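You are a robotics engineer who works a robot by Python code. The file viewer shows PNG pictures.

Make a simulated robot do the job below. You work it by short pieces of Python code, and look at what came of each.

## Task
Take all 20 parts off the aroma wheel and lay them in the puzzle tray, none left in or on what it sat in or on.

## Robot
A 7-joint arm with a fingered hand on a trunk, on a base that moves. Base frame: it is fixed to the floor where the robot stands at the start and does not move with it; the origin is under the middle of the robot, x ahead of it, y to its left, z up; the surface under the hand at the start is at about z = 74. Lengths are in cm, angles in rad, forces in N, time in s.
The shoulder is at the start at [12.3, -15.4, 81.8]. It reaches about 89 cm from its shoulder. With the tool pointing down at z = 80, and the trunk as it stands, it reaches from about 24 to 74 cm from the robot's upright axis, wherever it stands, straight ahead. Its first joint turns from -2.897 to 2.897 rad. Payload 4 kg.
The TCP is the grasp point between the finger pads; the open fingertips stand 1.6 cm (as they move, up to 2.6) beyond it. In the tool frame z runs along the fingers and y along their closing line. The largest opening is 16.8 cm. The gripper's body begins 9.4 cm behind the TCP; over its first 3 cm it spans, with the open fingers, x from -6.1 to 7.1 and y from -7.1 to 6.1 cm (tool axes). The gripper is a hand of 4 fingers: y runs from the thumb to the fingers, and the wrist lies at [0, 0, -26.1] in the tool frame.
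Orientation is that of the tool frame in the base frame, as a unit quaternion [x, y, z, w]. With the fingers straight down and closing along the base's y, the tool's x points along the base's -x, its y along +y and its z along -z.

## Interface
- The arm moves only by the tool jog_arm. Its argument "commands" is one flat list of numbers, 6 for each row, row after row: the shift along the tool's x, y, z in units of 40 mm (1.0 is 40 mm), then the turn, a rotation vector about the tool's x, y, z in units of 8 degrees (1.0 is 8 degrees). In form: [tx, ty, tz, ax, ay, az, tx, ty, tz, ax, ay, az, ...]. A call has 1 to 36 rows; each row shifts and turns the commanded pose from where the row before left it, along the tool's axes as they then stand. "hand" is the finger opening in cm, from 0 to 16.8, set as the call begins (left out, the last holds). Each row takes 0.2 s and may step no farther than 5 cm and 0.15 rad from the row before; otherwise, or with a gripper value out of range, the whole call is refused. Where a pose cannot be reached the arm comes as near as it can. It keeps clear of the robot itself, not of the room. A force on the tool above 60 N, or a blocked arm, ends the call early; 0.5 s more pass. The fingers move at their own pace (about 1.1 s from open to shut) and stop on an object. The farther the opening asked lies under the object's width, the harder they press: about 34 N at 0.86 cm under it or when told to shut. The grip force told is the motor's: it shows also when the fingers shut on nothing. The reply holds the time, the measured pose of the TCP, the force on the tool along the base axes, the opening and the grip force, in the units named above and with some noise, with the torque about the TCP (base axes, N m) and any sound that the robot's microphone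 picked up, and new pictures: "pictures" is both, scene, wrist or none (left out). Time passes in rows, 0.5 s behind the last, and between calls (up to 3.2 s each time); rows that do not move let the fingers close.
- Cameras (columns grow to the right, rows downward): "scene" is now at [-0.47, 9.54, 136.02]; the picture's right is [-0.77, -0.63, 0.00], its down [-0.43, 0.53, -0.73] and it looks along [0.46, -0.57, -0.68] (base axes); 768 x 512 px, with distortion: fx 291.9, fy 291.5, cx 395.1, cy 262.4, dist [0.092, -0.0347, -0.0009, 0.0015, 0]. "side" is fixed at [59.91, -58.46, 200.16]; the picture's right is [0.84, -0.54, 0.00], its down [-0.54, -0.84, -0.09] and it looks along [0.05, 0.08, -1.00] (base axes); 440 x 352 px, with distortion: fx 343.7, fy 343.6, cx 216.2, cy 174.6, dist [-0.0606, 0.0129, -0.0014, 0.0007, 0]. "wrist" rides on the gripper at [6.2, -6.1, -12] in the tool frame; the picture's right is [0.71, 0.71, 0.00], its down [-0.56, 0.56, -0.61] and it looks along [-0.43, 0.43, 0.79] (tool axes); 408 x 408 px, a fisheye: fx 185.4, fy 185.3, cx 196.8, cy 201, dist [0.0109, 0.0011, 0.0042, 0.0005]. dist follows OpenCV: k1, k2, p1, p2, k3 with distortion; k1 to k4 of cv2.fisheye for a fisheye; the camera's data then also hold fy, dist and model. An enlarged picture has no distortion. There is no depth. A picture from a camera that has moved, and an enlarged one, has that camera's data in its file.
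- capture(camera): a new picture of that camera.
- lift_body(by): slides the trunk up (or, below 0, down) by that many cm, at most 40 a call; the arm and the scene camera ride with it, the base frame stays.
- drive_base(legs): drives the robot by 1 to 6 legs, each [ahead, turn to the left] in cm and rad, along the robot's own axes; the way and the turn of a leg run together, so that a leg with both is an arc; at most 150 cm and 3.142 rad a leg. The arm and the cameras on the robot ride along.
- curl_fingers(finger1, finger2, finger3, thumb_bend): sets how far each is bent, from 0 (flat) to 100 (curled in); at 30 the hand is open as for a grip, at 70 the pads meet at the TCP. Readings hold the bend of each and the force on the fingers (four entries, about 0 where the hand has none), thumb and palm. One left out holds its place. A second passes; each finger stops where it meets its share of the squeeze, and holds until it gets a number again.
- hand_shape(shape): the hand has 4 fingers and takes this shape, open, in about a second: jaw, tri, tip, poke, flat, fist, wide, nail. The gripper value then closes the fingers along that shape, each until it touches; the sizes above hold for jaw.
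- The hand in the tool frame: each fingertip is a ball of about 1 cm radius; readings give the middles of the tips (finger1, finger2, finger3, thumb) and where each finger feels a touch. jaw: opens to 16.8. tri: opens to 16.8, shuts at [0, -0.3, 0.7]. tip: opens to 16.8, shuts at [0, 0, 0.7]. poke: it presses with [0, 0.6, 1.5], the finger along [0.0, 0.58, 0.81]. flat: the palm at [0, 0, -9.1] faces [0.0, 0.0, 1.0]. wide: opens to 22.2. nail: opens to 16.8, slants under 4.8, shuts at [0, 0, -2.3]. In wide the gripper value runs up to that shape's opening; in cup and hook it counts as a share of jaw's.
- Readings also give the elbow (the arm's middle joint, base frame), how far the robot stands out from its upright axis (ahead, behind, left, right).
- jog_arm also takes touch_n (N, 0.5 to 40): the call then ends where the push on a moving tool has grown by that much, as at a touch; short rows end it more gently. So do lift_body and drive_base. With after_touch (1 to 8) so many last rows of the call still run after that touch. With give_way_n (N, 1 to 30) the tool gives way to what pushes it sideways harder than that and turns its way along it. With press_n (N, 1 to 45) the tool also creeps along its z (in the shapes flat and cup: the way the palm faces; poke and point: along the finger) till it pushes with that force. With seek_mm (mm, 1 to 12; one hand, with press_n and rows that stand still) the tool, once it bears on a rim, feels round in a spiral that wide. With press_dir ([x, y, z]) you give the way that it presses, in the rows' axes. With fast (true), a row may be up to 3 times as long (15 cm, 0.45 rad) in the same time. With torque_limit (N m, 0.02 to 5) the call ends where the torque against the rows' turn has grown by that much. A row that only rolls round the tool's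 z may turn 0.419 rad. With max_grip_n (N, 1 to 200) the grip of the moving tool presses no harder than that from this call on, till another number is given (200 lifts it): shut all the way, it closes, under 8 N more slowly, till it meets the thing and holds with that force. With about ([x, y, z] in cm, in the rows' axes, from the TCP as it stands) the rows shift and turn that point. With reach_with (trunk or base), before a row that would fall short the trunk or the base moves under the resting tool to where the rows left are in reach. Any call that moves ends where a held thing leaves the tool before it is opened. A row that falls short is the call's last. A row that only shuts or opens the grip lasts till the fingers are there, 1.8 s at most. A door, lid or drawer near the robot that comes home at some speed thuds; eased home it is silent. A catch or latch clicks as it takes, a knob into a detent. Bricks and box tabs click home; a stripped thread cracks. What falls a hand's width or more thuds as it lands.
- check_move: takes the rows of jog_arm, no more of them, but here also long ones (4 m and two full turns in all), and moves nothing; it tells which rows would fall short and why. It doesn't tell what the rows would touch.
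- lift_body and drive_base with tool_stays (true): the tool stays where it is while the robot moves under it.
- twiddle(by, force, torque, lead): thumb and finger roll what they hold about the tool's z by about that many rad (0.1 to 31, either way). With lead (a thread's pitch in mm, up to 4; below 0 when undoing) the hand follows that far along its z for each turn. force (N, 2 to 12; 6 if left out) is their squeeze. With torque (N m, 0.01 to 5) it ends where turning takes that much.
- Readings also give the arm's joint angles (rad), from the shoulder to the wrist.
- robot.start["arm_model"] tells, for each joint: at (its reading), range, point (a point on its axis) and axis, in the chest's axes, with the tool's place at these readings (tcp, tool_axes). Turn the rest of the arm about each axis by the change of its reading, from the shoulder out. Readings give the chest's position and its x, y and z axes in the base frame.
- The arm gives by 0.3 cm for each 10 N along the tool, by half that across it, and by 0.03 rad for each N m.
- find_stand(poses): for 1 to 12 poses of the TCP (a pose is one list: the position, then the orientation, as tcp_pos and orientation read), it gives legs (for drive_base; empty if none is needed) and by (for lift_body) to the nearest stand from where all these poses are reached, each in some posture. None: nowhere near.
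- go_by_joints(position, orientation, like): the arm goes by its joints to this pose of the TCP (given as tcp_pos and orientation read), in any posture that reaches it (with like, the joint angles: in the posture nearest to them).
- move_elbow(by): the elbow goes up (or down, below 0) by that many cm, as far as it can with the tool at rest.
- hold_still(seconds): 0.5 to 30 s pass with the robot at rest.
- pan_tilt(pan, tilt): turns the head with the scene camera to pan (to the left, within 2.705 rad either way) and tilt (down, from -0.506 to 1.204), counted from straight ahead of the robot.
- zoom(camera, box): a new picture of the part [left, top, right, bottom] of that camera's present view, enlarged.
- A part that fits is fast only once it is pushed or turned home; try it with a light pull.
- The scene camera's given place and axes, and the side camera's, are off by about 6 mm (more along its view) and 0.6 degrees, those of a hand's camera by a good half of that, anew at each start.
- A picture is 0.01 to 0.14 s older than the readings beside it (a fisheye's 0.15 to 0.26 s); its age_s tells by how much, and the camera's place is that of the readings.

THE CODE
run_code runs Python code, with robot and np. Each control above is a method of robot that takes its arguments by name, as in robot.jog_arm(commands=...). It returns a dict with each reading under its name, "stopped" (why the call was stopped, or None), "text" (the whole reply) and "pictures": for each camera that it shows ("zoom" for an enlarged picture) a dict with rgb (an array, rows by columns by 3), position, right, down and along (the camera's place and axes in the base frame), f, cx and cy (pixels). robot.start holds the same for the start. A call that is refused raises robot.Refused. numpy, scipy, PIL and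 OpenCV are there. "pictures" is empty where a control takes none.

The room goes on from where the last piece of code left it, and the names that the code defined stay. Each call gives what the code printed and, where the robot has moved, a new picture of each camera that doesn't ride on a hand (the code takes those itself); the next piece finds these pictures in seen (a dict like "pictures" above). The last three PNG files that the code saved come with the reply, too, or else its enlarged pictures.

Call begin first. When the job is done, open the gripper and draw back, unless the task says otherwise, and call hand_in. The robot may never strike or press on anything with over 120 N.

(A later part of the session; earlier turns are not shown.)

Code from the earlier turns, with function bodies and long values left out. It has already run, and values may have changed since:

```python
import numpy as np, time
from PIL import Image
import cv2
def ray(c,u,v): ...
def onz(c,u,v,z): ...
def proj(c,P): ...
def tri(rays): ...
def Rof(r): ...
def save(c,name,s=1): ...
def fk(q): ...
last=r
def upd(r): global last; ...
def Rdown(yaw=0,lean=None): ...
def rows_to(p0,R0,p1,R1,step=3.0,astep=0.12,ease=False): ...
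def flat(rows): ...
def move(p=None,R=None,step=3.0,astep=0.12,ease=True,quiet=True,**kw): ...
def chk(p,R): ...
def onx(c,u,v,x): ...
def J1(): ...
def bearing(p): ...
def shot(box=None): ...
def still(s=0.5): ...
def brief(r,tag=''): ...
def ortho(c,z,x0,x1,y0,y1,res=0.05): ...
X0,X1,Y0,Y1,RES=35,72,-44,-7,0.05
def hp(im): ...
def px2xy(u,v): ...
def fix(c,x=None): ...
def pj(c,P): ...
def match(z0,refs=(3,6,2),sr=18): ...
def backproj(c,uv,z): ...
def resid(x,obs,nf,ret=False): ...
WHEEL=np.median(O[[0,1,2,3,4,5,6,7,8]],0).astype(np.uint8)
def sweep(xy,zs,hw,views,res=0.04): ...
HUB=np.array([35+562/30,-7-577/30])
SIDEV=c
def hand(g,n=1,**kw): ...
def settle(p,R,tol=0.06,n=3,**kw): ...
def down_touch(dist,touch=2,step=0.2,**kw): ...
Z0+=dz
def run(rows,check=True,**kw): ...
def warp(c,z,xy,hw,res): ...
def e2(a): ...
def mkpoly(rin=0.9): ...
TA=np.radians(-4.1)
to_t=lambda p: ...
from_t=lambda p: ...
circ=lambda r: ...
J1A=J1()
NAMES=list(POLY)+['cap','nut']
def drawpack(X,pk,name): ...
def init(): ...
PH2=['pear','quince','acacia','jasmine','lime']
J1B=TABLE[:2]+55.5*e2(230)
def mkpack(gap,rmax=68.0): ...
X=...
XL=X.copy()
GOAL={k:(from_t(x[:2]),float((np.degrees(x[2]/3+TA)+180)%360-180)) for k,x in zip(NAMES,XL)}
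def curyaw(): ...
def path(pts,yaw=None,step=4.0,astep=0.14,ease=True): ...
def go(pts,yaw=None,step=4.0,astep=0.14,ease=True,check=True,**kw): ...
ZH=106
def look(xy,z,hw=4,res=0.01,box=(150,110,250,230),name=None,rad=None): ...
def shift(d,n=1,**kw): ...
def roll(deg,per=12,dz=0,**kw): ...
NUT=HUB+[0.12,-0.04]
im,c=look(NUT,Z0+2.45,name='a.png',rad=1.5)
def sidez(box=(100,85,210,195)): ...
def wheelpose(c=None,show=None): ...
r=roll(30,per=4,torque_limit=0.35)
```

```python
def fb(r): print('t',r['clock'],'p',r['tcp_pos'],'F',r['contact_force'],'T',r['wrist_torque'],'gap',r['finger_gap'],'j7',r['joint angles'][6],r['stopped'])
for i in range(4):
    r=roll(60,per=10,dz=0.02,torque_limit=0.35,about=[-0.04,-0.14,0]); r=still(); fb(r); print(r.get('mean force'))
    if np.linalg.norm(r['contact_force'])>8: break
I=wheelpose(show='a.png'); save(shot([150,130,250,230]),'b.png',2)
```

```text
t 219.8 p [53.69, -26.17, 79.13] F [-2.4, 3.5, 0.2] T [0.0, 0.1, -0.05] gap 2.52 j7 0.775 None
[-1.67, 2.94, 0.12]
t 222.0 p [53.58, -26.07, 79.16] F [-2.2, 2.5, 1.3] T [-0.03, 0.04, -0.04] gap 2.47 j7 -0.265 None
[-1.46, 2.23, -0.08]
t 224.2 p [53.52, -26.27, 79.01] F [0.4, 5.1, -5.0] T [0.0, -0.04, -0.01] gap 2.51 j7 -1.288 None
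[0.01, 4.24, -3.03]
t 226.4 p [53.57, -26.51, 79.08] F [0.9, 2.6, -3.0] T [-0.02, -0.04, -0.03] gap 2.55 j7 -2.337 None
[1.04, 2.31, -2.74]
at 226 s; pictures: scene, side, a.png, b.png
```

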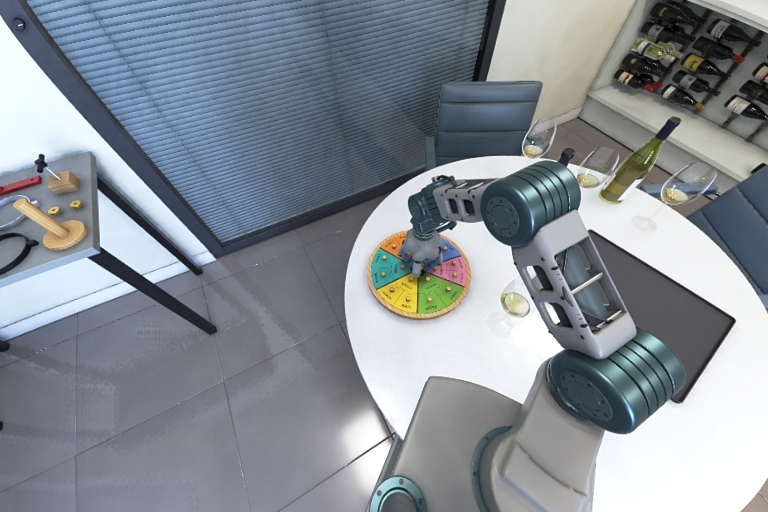

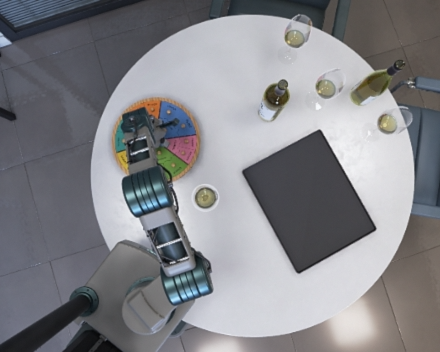

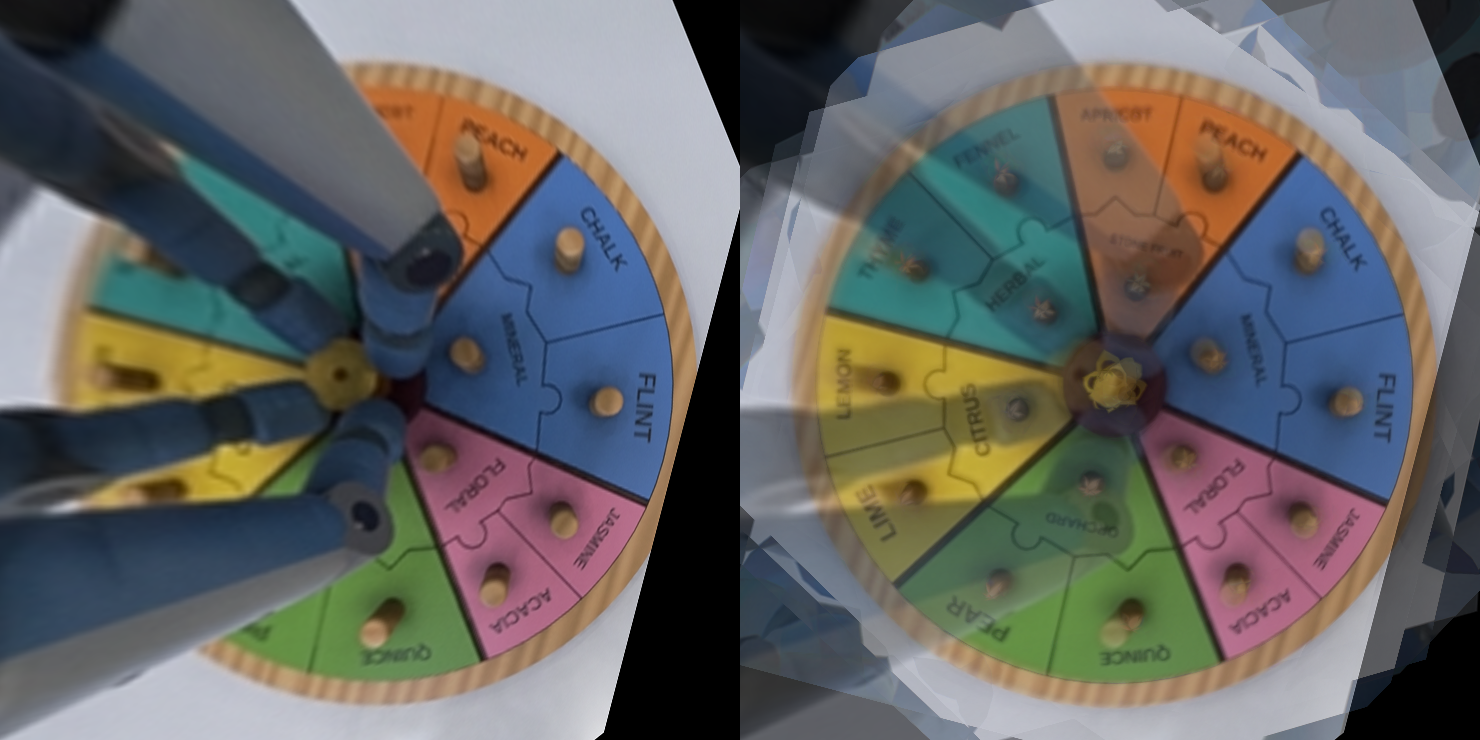

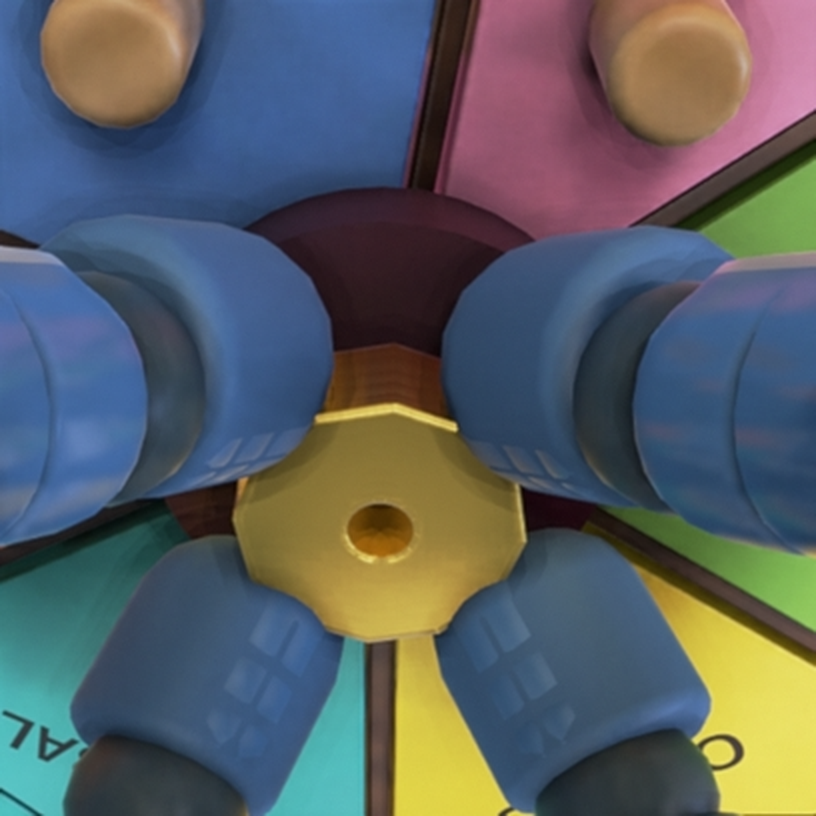

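```python
def meanF(s=0.5): return np.array(still(s)['mean force'])
def stroke(test=True):
    hand(3.7,4)
    r=roll(-270,per=20)
    r=hand(0,6,max_grip_n=10); F0=np.array(r.get('mean force')); tips=np.array(r['fingertips']); cen=[(tips[0,0]+tips[2,0])/2,(tips[1,1]+tips[3,1])/2]
    print(' grip',r['tcp_pos'],F0,r['finger_gap'],np.round(cen,2))
    r=roll(270,per=12,dz=0.09,torque_limit=0.35); F1=meanF(); print(' turned',r['tcp_pos'],F1,r['wrist_torque'],r['stopped'])
    if r['stopped']: return 'stopped'
    z0=r['tcp_pos'][2]
    r=shift([0,0,0.15],2); F2=meanF(); print(' pulled',r['tcp_pos'],F2)
    return F1,F2
shift([0,0.08,-0.05],1); print(meanF())
for i in range(2):
    out=stroke()
    save(shot([150,130,250,230]),'ab'[i]+'.png',2)
    if out=='stopped' or out[1][2]>-1.2: break
    shift([0,0,-0.15],1)
```

```text
[ 0.17  0.35 -2.01]
 grip [53.6, -26.42, 78.99] [-0.06 -0.24  0.11] 2.86 [ 0.16 -0.16]
 turned [53.46, -26.14, 79.07] [-0.84  2.82 -0.26] [0.05, 0.01, -0.03] None
 pulled [53.46, -26.13, 79.08] [-1.78  2.47 -2.28]
 grip [53.59, -26.44, 78.9] [ 0.06 -0.19  0.31] 2.77 [ 0.26 -0.05]
 turned [53.48, -26.1, 79.06] [-0.87  2.78  0.42] [0.05, 0.0, 0.0] None
 pulled [53.46, -26.1, 79.05] [ 0.63  4.41 -0.31]
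at 256 s; pictures: scene, side, a.png, b.png
```

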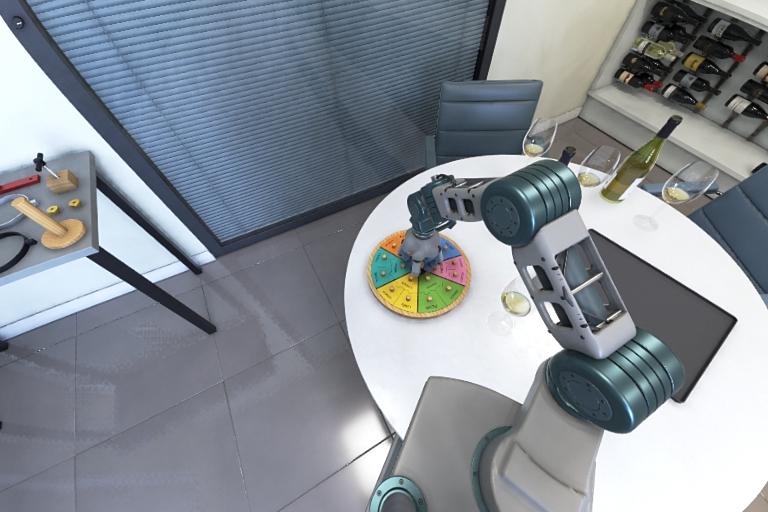

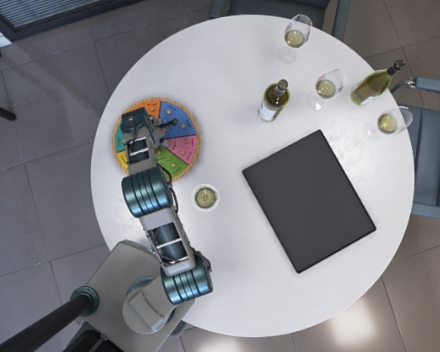

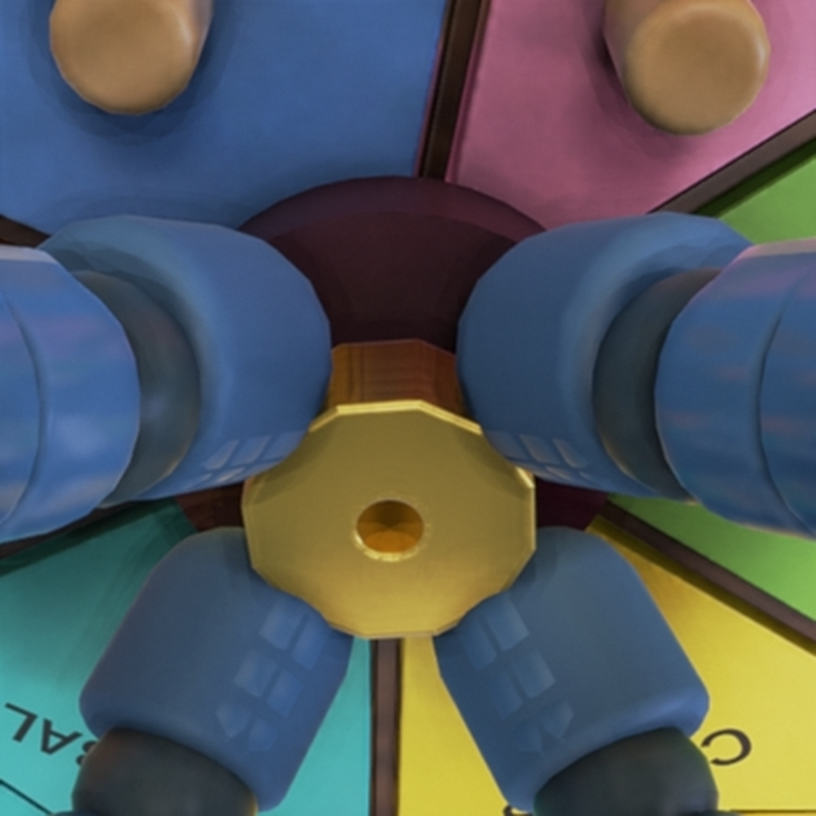

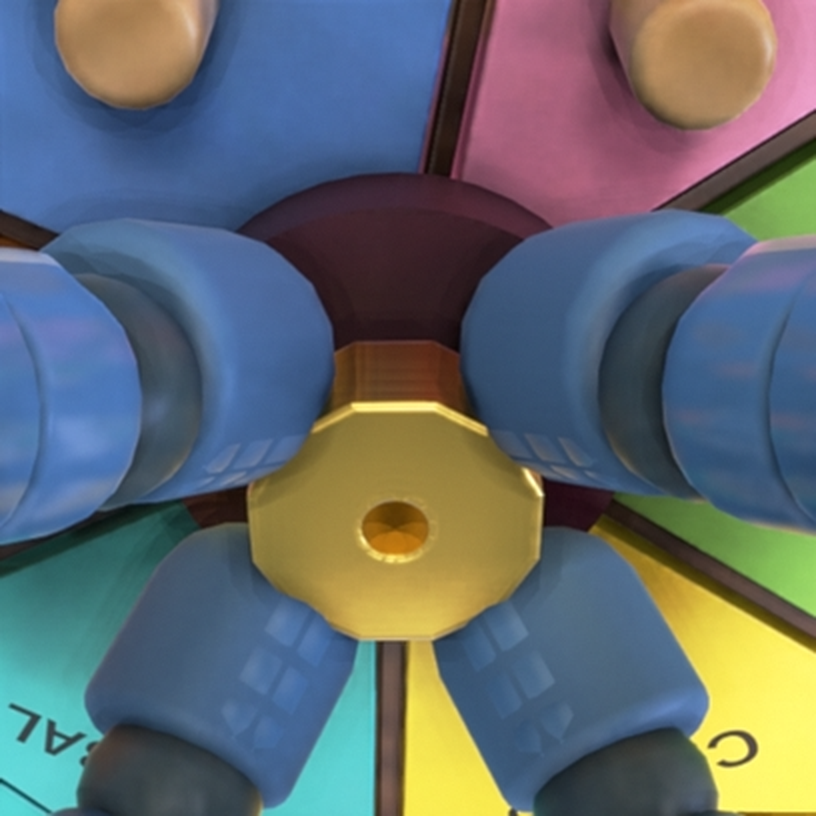

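```python
def pull(d=1.0,touch=3,step=0.1):
    n=int(np.ceil(d/step)); return shift([0,0,d],n,touch_n=touch)
r=pull(0.8,3.5); brief(r); print(meanF(),last['tcp_pos'],last['fingertips'])
save(shot([150,130,250,230]),'a.png',2)
c=robot.zoom(camera='scene',box=[385,225,455,295])['pictures']['zoom']; save(c,'b.png')
```

```text
t 257.6 p [53.45, -26.1, 79.05] q [0.869, -0.495, -0.002, -0.006] F [0.3, 3.0, 0.4] gap 2.84 grip 10.2 stop stopped in row 3: the force on the tool changed by as much as was asked; the commanded pose now lies on the row's line, as far along as the tool got
   !! touch: [[1.7, 0.09, 0.49], [-0.16, 1.3, 0.54], [-1.31, -0.15, 0.58], [0.05, -1.53, 0.49]]
   !! stopped in row 3: the force on the tool changed by as much as was asked; the commanded pose now lies on the row's line, as far along as the tool got
[-0.48  3.99  0.14] [53.47, -26.11, 79.06] [[2.33, 0.03, 0.52], [-0.03, 2.01, 0.61], [-1.89, 0.04, 0.65], [-0.02, -2.19, 0.48]]
at 258 s; pictures: scene, side, a.png, b.png
```

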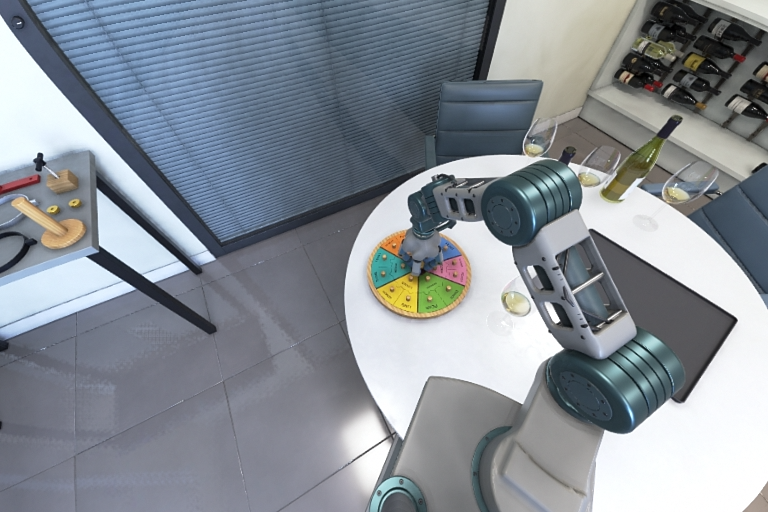

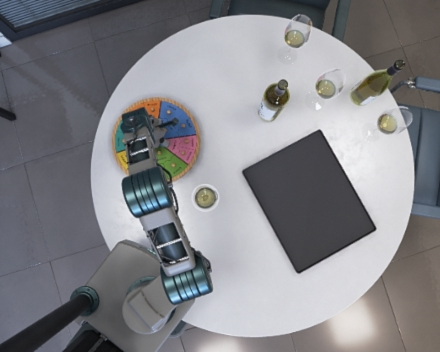

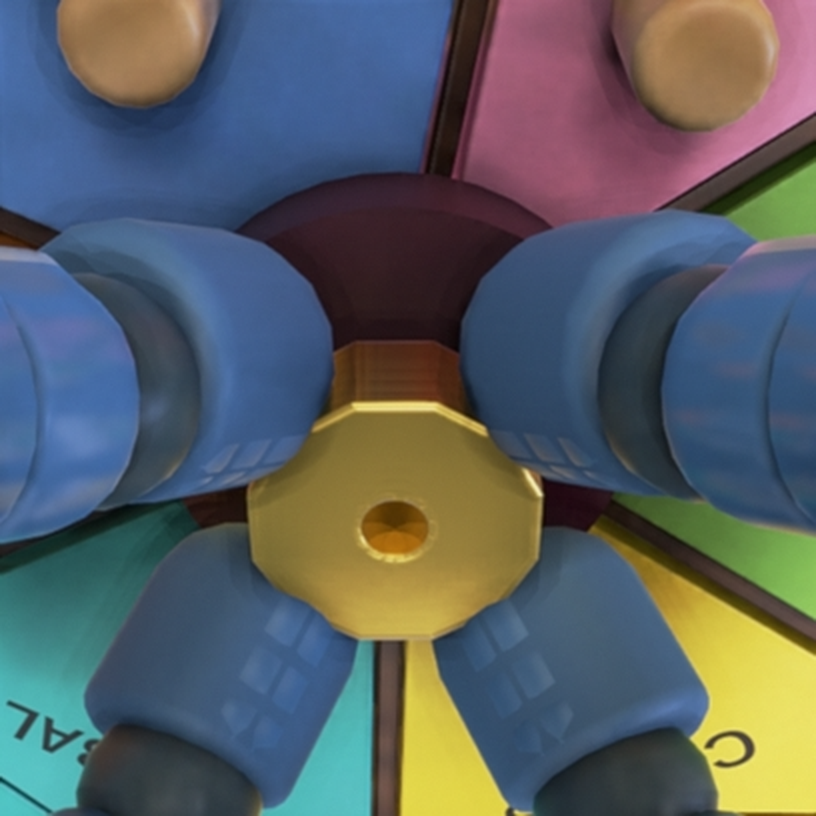

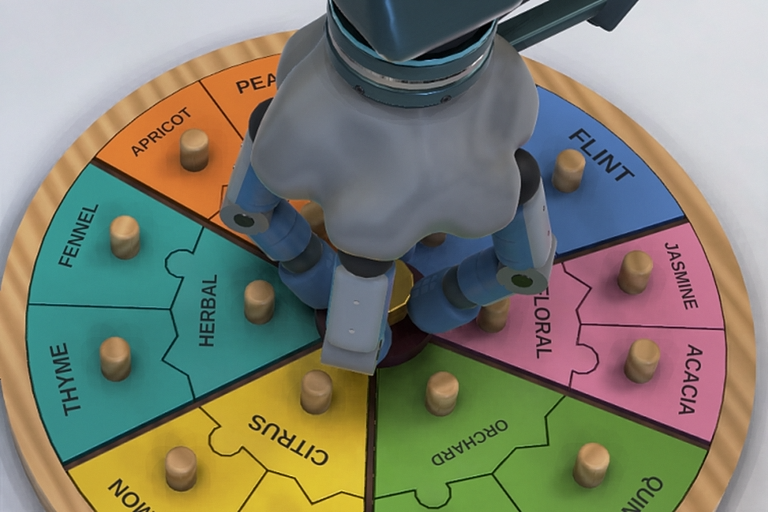

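```python
hand(3.7,4); r=shift([0,0,4],3); hand(9,3)
def nutview():
    go([57.5,-31,84],90); still(); return shot([170,150,230,210])
c=nutview(); 
a=fix(SIDEV); b=fix(c)
def vplane(c,center,dirx,hw=3.2,z0=75.8,z1=81,res=0.01):
    s=np.arange(-hw,hw,res); z=np.arange(z1,z0,-res); Sx,Z=np.meshgrid(s,z)
    P=np.stack([center[0]+Sx.ravel()*dirx[0],center[1]+Sx.ravel()*dirx[1],Z.ravel()],1)
    uv=pj(c,P).reshape(Z.shape+(2,)).astype(np.float32); return cv2.remap(c['rgb'],uv[...,0],uv[...,1],cv2.INTER_CUBIC)
Image.fromarray(np.hstack([vplane(x,HUB,e2(45),z0=74,z1=82) for x in (a,b)])).save('a.png'); save(c,'b.png',2)
```

```text
at 265 s; pictures: scene, side, a.png, b.png
```

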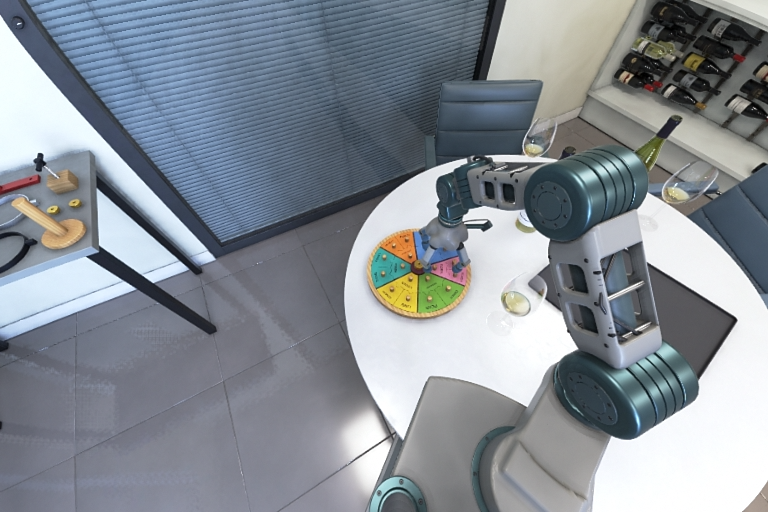

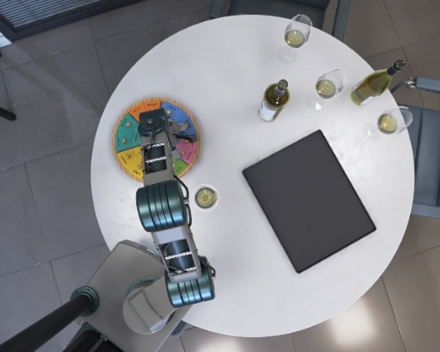

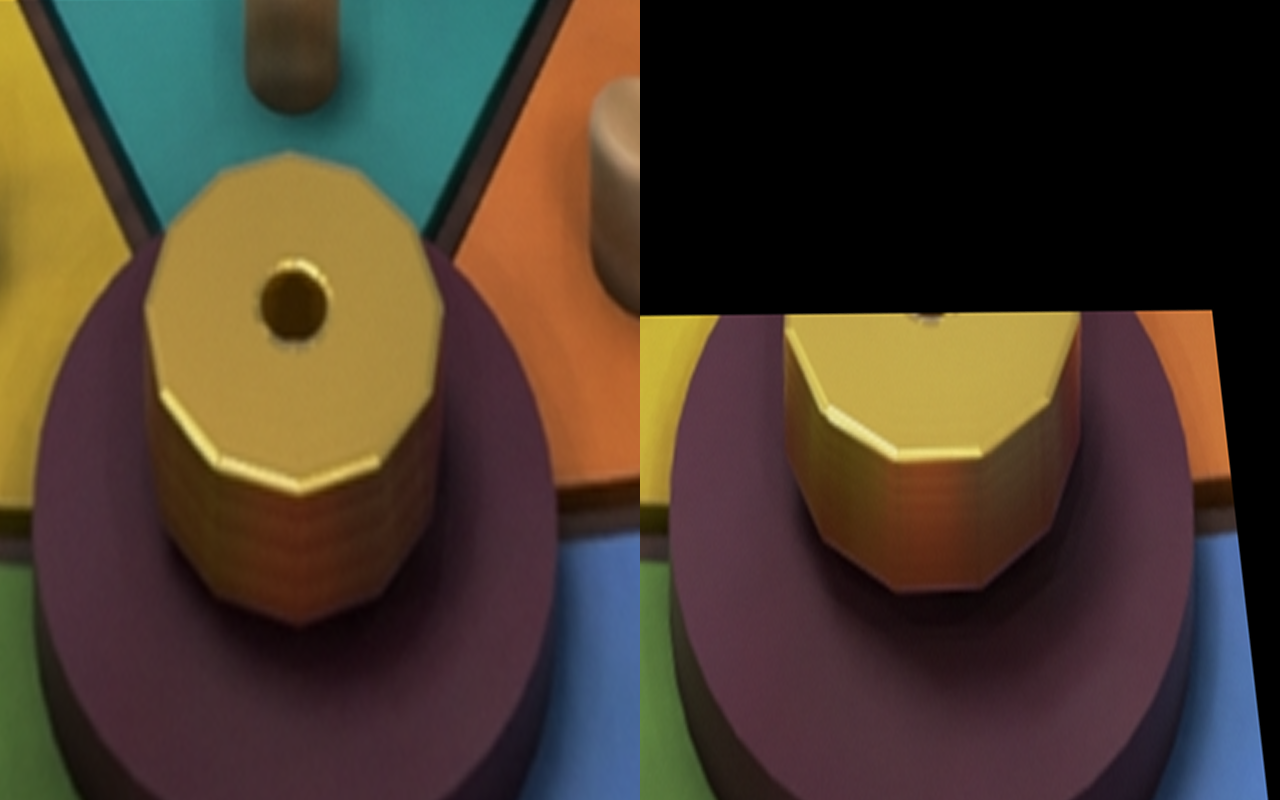

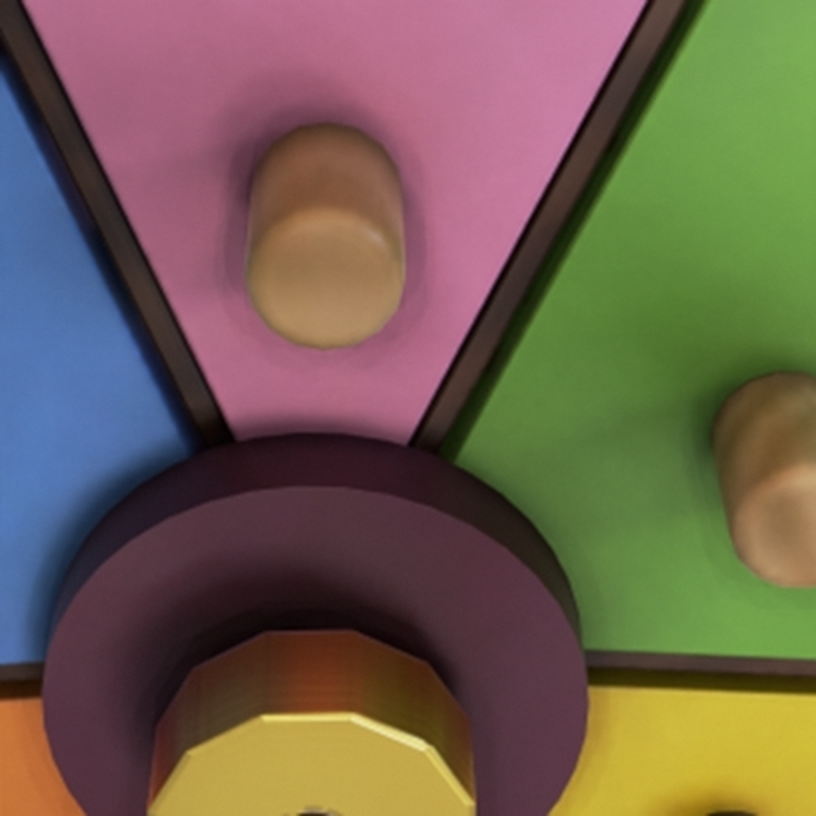

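```python
go([*HUB,83],-150,hand=3.9); go([*HUB,81.5],-150,ease=False)
r=down_touch(last['tcp_pos'][2]-79.35,2.5,0.25); brief(r)
def stroke2():
    r=hand(0,6,max_grip_n=10); F0=np.array(r.get('mean force')); tips=np.array(r['fingertips']); cen=np.array([(tips[0,0]+tips[2,0])/2,(tips[1,1]+tips[3,1])/2,0])
    print(' grip',r['tcp_pos'],F0,r['finger_gap'],np.round(cen,2))
    r=roll(270,per=12,dz=0.11,torque_limit=0.35,about=list(cen*0.7)); F1=meanF(); print(' turned',r['tcp_pos'],F1,r['wrist_torque'],r['stopped'])
    if r['stopped']: return 'stopped'
    z0=r['tcp_pos'][2]
    r=pull(0.9,3.5); print(' pulled',r['tcp_pos'],r['contact_force'],r['finger_gap'],bool(r['stopped']))
    if not r['stopped']: return 'free'
    if r['tcp_pos'][2]-z0>0.3: return 'rose'
    return 'held'
out=stroke2(); print(out); ns=1
while out=='held' and ns<3:
    hand(3.7,4); roll(-270,per=20); out=stroke2(); ns+=1; print(out)
save(shot([150,130,250,230]),'a.png',2)
c=robot.zoom(camera='scene',box=[385,225,455,295])['pictures']['zoom']; save(c,'b.png')
```

```text
t 274.8 p [53.8, -26.25, 79.41] q [0.966, 0.258, 0.001, 0.001] F [0.0, -0.7, 0.3] gap 3.9 grip 0.0 stop None
 grip [53.77, -26.24, 79.4] [-0.78  0.01 -0.01] 2.6 [-0.14 -0.12  0.  ]
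 turned [53.52, -26.39, 79.45] [-3.    0.98  0.49] [0.0, 0.02, -0.02] None
 pulled [53.5, -26.4, 79.46] [-0.7, 0.3, 0.0] 2.62 True
held
 grip [53.64, -26.38, 79.52] [-0.25  0.48  0.26] 2.58 [ 0.04 -0.16  0.  ]
 turned [53.45, -26.24, 79.57] [-0.28  0.64 -2.67] [0.01, -0.04, -0.03] None
 pulled [53.45, -26.22, 79.62] [-0.2, -0.3, -0.2] 2.68 True
held
 grip [53.5, -26.25, 79.71] [-0.2   0.77  0.13] 2.39 [0.1  0.01 0.  ]
 turned [53.62, -26.24, 79.82] [0.03 0.11 0.  ] [0.01, 0.01, -0.03] None
 pulled [53.45, -26.22, 80.58] [0.8, 0.3, -0.1] 2.33 False
free
at 312 s; pictures: scene, side, a.png, b.png
```

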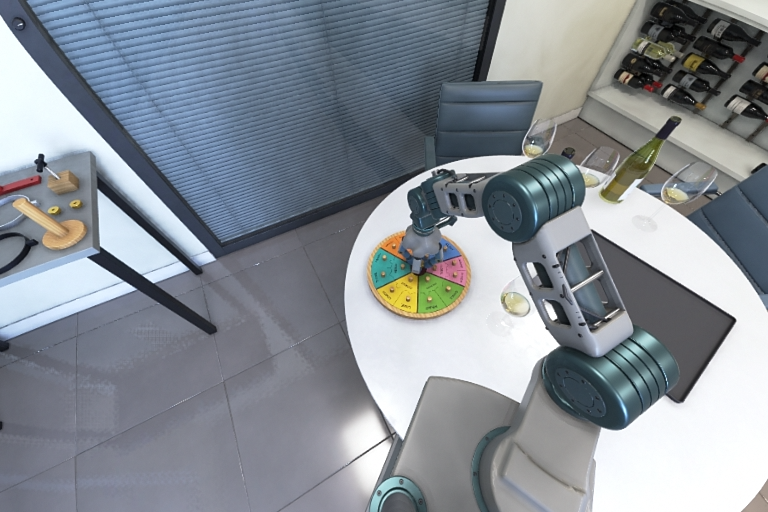

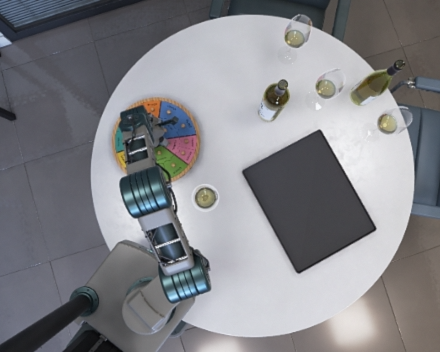

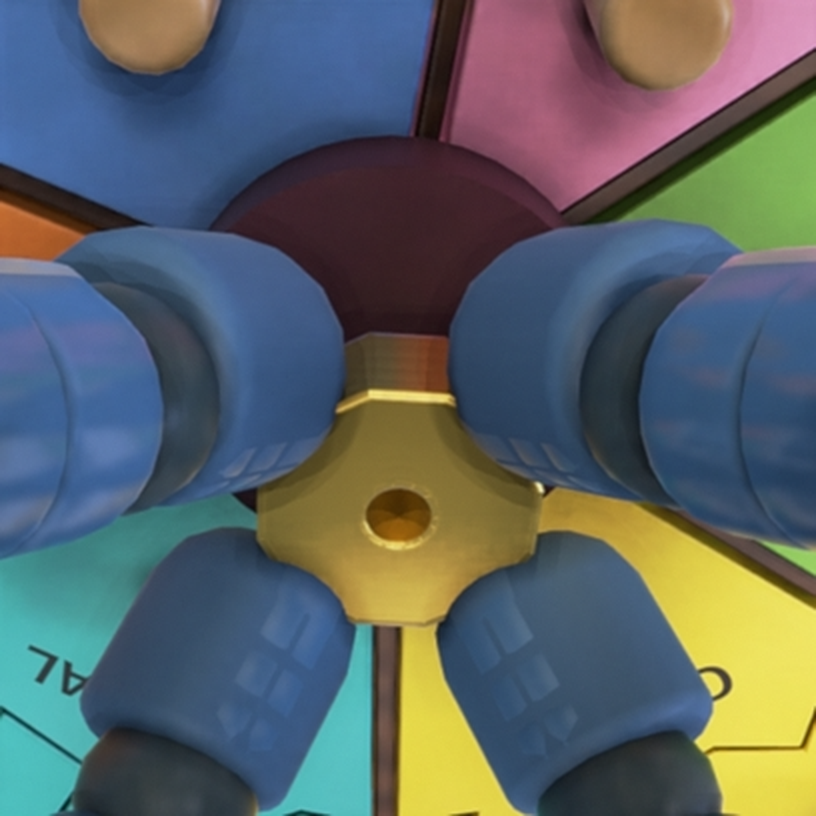

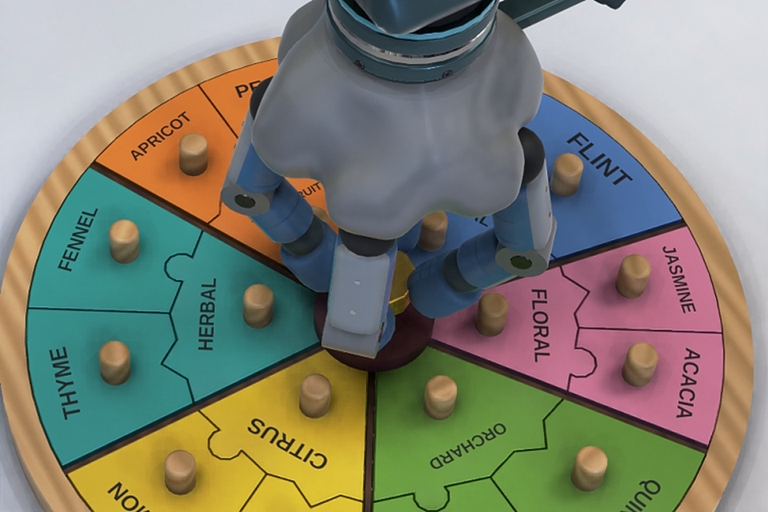

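```python
r=pull(3,3.5,0.4); brief(r)
save(shot([150,110,250,210]),'a.png',2)
ZH=104
def to_tray(xy,yaw,z=80,**kw):
    p=np.array(last['tcp_pos'])
    y0=curyaw(); ym=float(np.clip(yaw,-200,60))
    go([p[0],p[1],ZH-4],step=4,**kw)
    go([[*(0.6*p[:2]+0.4*np.array([70,-41])),ZH],[70,-41,ZH],[79,-57,ZH],[*(0.5*np.array(xy)+0.5*np.array([79,-62])),ZH-3]],yaw,step=3.5,astep=0.14)
    return go([[*xy,z+6],[*xy,z]],yaw,step=3)
r=to_tray(GOAL['nut'][0],-20); brief(r); print(r['joint angles'])
save(shot([150,130,250,230]),'b.png',2)
```

```text
t 313.9 p [53.51, -26.31, 83.55] q [0.867, -0.499, 0.001, -0.002] F [0.1, 0.2, -0.6] gap 2.41 grip 9.8 stop None
   !! touch: [[1.48, -0.01, 0.6], [0.0, 1.45, 0.57], [-1.32, 0.01, 0.64], [-0.02, -1.36, 0.67]]
 t 324.3 p [94.3, -77.13, 79.94] q [0.173, 0.985, 0.002, -0.001] F [0.4, 0.0, -0.8] gap 2.41 grip 10.1 stop None
   !! touch: [[1.42, -0.05, 0.59], [-0.03, 1.43, 0.68], [-1.42, 0.08, 0.56], [0.07, -1.44, 0.67]]
[0.578, -0.208, 1.133, 0.981, -0.009, 1.028, -1.239]
at 324 s; pictures: scene, side, a.png, b.png
```

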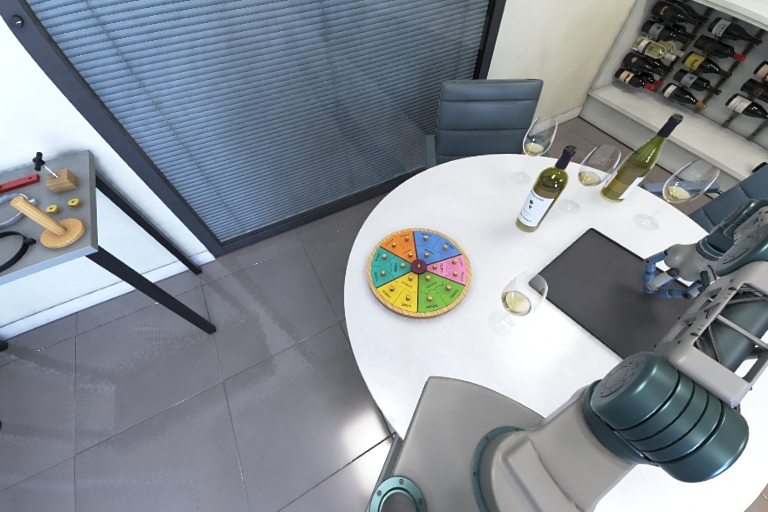

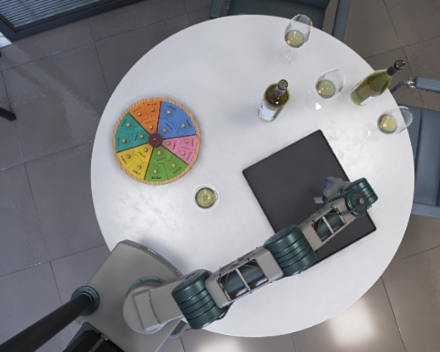

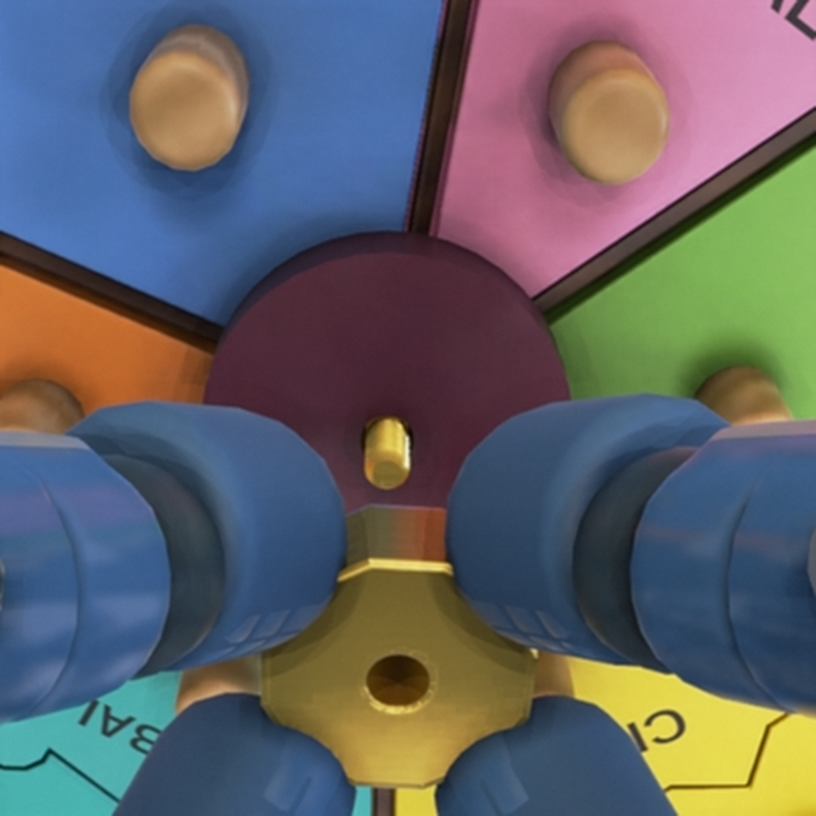

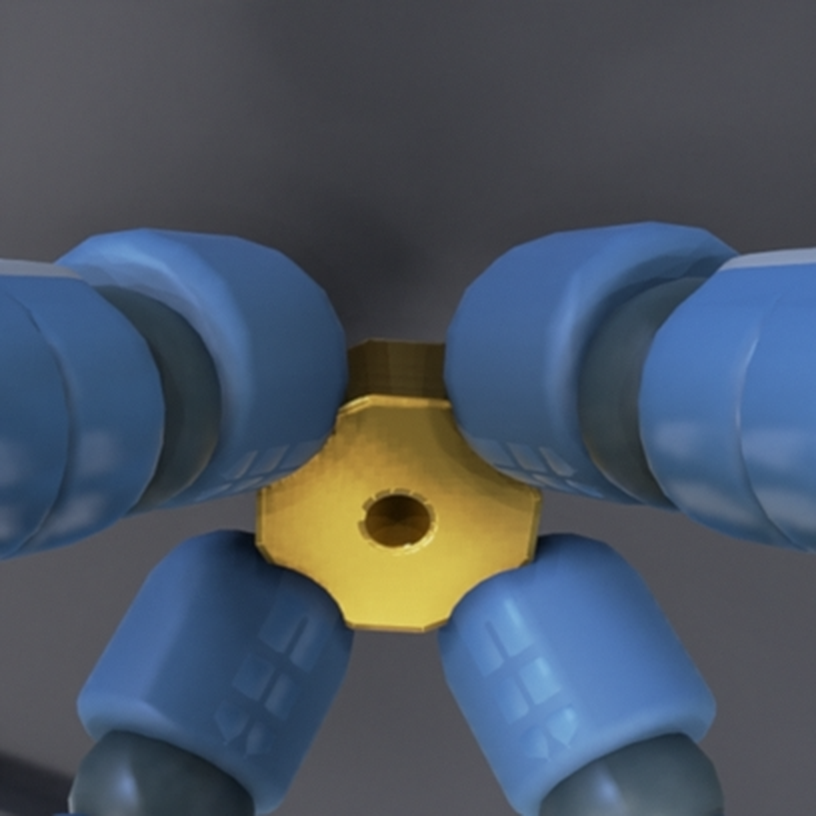

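```python
r=go([*GOAL['nut'][0],77.6],-20,ease=False)
r=down_touch(1.8,2,0.12); brief(r)
if r['stopped']:
    r=hand(4.2,4); brief(r); r=shift([0,0,5],4); brief(r); still()
    im,c=look(GOAL['nut'][0],76.0,name='a.png',rad=1.5,box=(140,80,260,200))
```

```text
t 328.2 p [94.32, -77.03, 76.3] q [0.177, 0.984, 0.0, 0.0] F [-0.1, 0.6, 0.8] gap 2.39 grip 9.9 stop stopped in row 13: the force on the tool changed by as much as was asked; the commanded pose now lies on the row's line, as far along as the tool got
   !! touch: [[1.44, 0.03, 0.67], [0.02, 1.44, 0.56], [-1.29, 0.03, 0.58], [0.02, -1.44, 0.71]]
   !! stopped in row 13: the force on the tool changed by as much as was asked; the commanded pose now lies on the row's line, as far along as the tool got
 t 329.7 p [94.32, -77.04, 76.27] q [0.177, 0.984, 0.0, 0.0] F [-0.4, 0.0, -0.3] gap 4.24 grip 0.0 stop None
   !! mean force: [0.16, 0.18, 0.18]
 t 330.9 p [94.45, -76.98, 81.47] q [0.177, 0.984, 0.0, 0.0] F [0.5, 0.4, 0.6] gap 4.24 grip 0.0 stop None
at 331 s; pictures: scene, side, a.png
```

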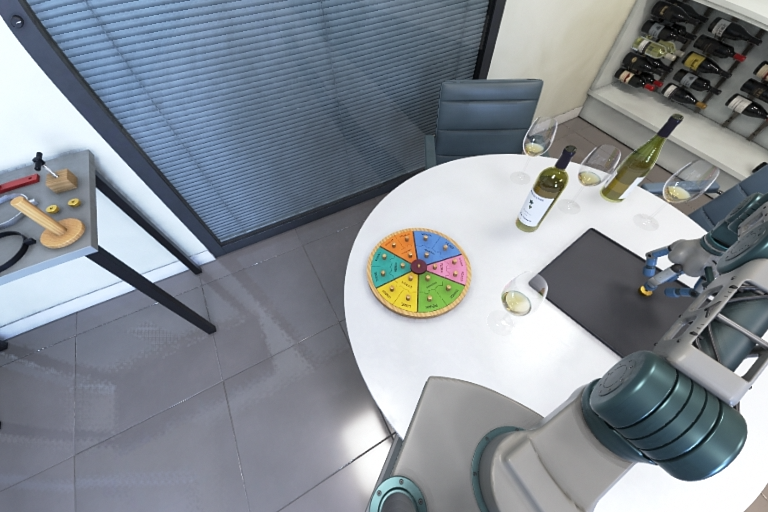

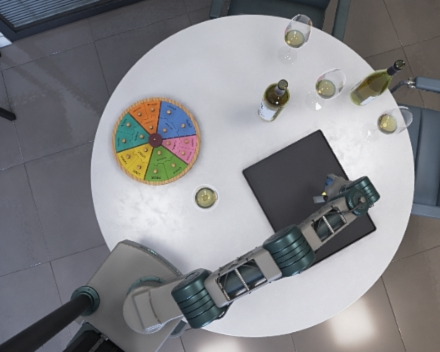

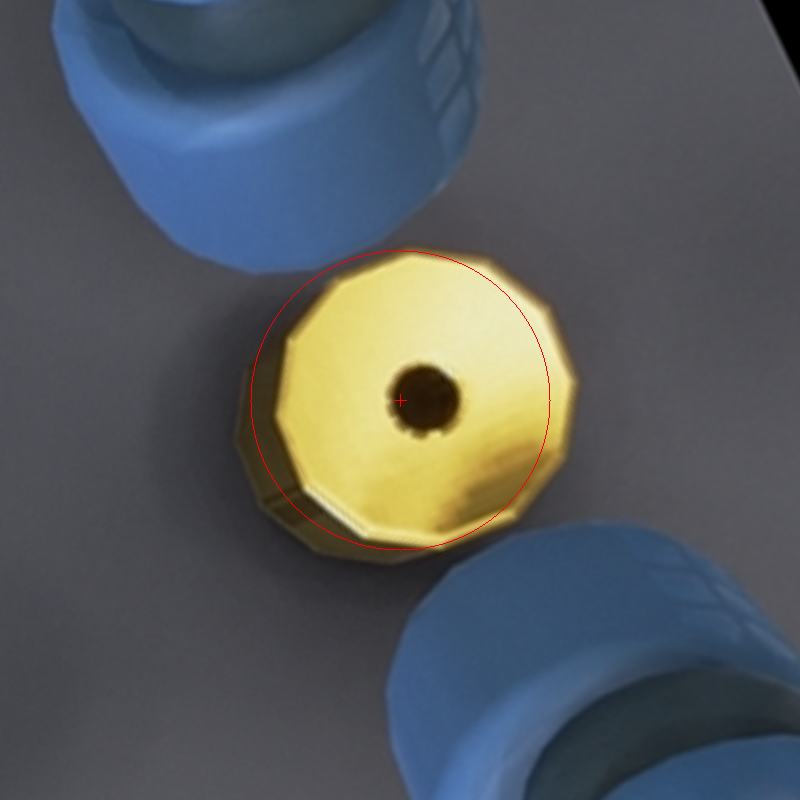

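```python
def to_wheel(xy,yaw,z=84,**kw):
    p=np.array(last['tcp_pos'])
    q=p[:2]+(J1()-p[:2])/np.linalg.norm(J1()-p[:2])*max(0,np.linalg.norm(J1()-p[:2])-62)
    go([[p[0],p[1],p[2]+3],[*q,ZH-3]],step=4.5,**kw)
    go([[79,-59,ZH],[70,-41,ZH],[*(0.7*np.array(xy)+0.3*np.array([70,-41])),ZH-2]],yaw,step=4.5,astep=0.14)
    return go([[*xy,z+6],[*xy,z]],yaw,step=4)
r=to_wheel(HUB,15,83,hand=12); brief(r)
CV=[]
for yaw,off in [(15,(0,0)),(105,(0,0)),(-75,(0,0)),(-165,(0,0))][:4]:
    go([HUB[0]+off[0],HUB[1]+off[1],82],yaw); still(); CV.append(fix(shot([140,90,260,210])))
rows=[]
for z in (77.2,77.4,77.6):
    row=[]
    for c in CV:
        im=warp(c,z,HUB,3.5,0.02)[:350,:350].copy(); cv2.circle(im,(175,175),130,(255,0,0),1); cv2.drawMarker(im,(175,175),(0,255,0),cv2.MARKER_CROSS,12,1); row.append(im)
    rows.append(np.hstack(row))
Image.fromarray(np.vstack(rows)).save('a.png')
```

```text
t 339.5 p [53.56, -26.27, 82.9] q [-0.13, 0.991, -0.001, 0.0] F [0.5, -0.4, 0.4] gap 12.0 grip 0.1 stop None
at 354 s; pictures: scene, side, a.png
```

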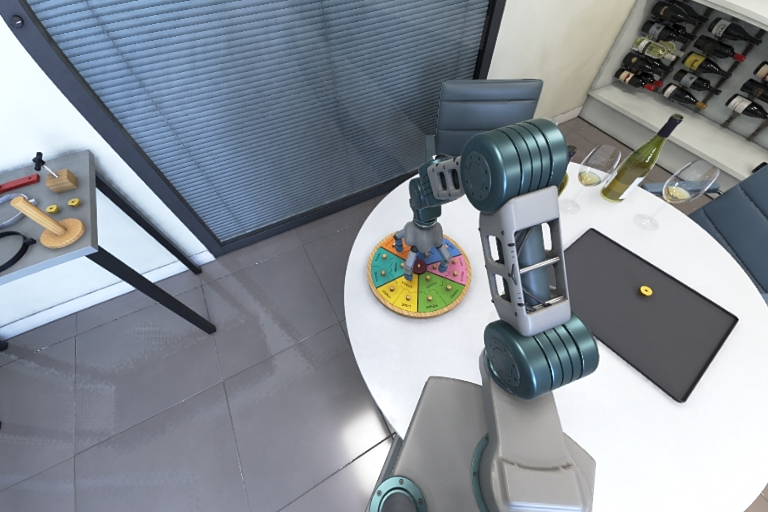

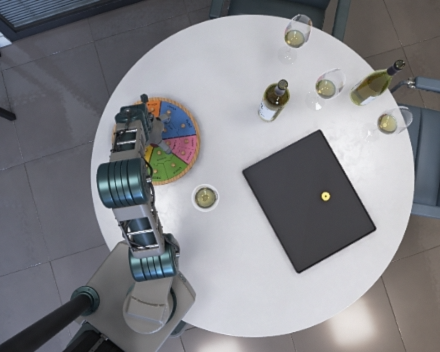

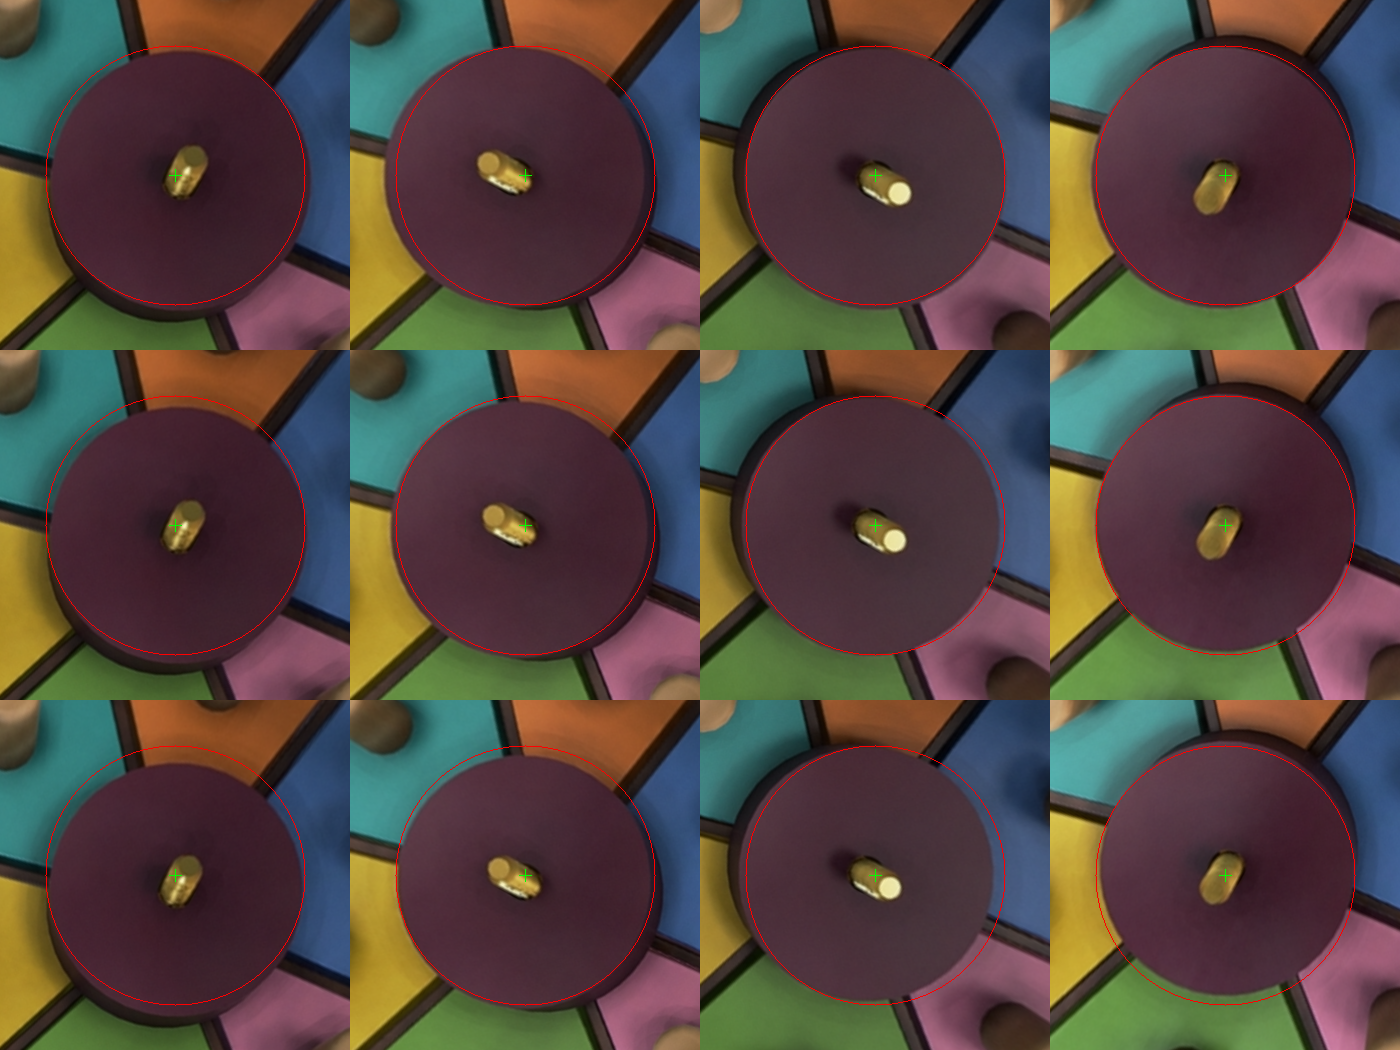

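```python
CAP=HUB+[-0.05,-0.05]
go([*CAP,85],-165); upd(robot.hand_shape(shape='tip')); hand(6.5,4)
r=go([*CAP,80.5],-165); r=go([*CAP,80],-165,ease=False); brief(r); print(r['fingertips'])
r=down_touch(2.2,2,0.12); brief(r); print(r['fingertips'],r['finger forces'])
save(shot([130,110,270,250]),'a.png',2)
c=robot.zoom(camera='scene',box=[370,220,470,300])['pictures']['zoom']; save(c,'b.png')
```

```text
t 360.5 p [53.6, -26.11, 80.02] q [0.991, 0.13, -0.001, -0.001] F [0.0, -0.1, -0.4] gap 6.37 grip 0.0 stop None
[[12.37, 0.0, -1.25], [-0.01, 4.13, 0.71], [-12.39, -0.09, -1.3], [0.04, -4.22, 0.64]]
 t 364.8 p [53.5, -26.29, 78.03] q [0.991, 0.13, -0.001, -0.001] F [0.2, 0.6, 1.2] gap 6.37 grip 0.1 stop stopped in row 19: the force on the tool changed by as much as was asked; the commanded pose now lies on the row's line, as far along as the tool got
   !! touch: [-, [-0.12, 4.47, 1.83], -, -]
   !! stopped in row 19: the force on the tool changed by as much as was asked; the commanded pose now lies on the row's line, as far along as the tool got
[[12.37, 0.0, -1.25], [-0.01, 4.13, 0.71], [-12.39, -0.09, -1.3], [0.04, -4.22, 0.64]] [0.0, 0.9, 0.0, 0.0, 0.1, 0.1]
at 365 s; pictures: scene, side, a.png, b.png
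```

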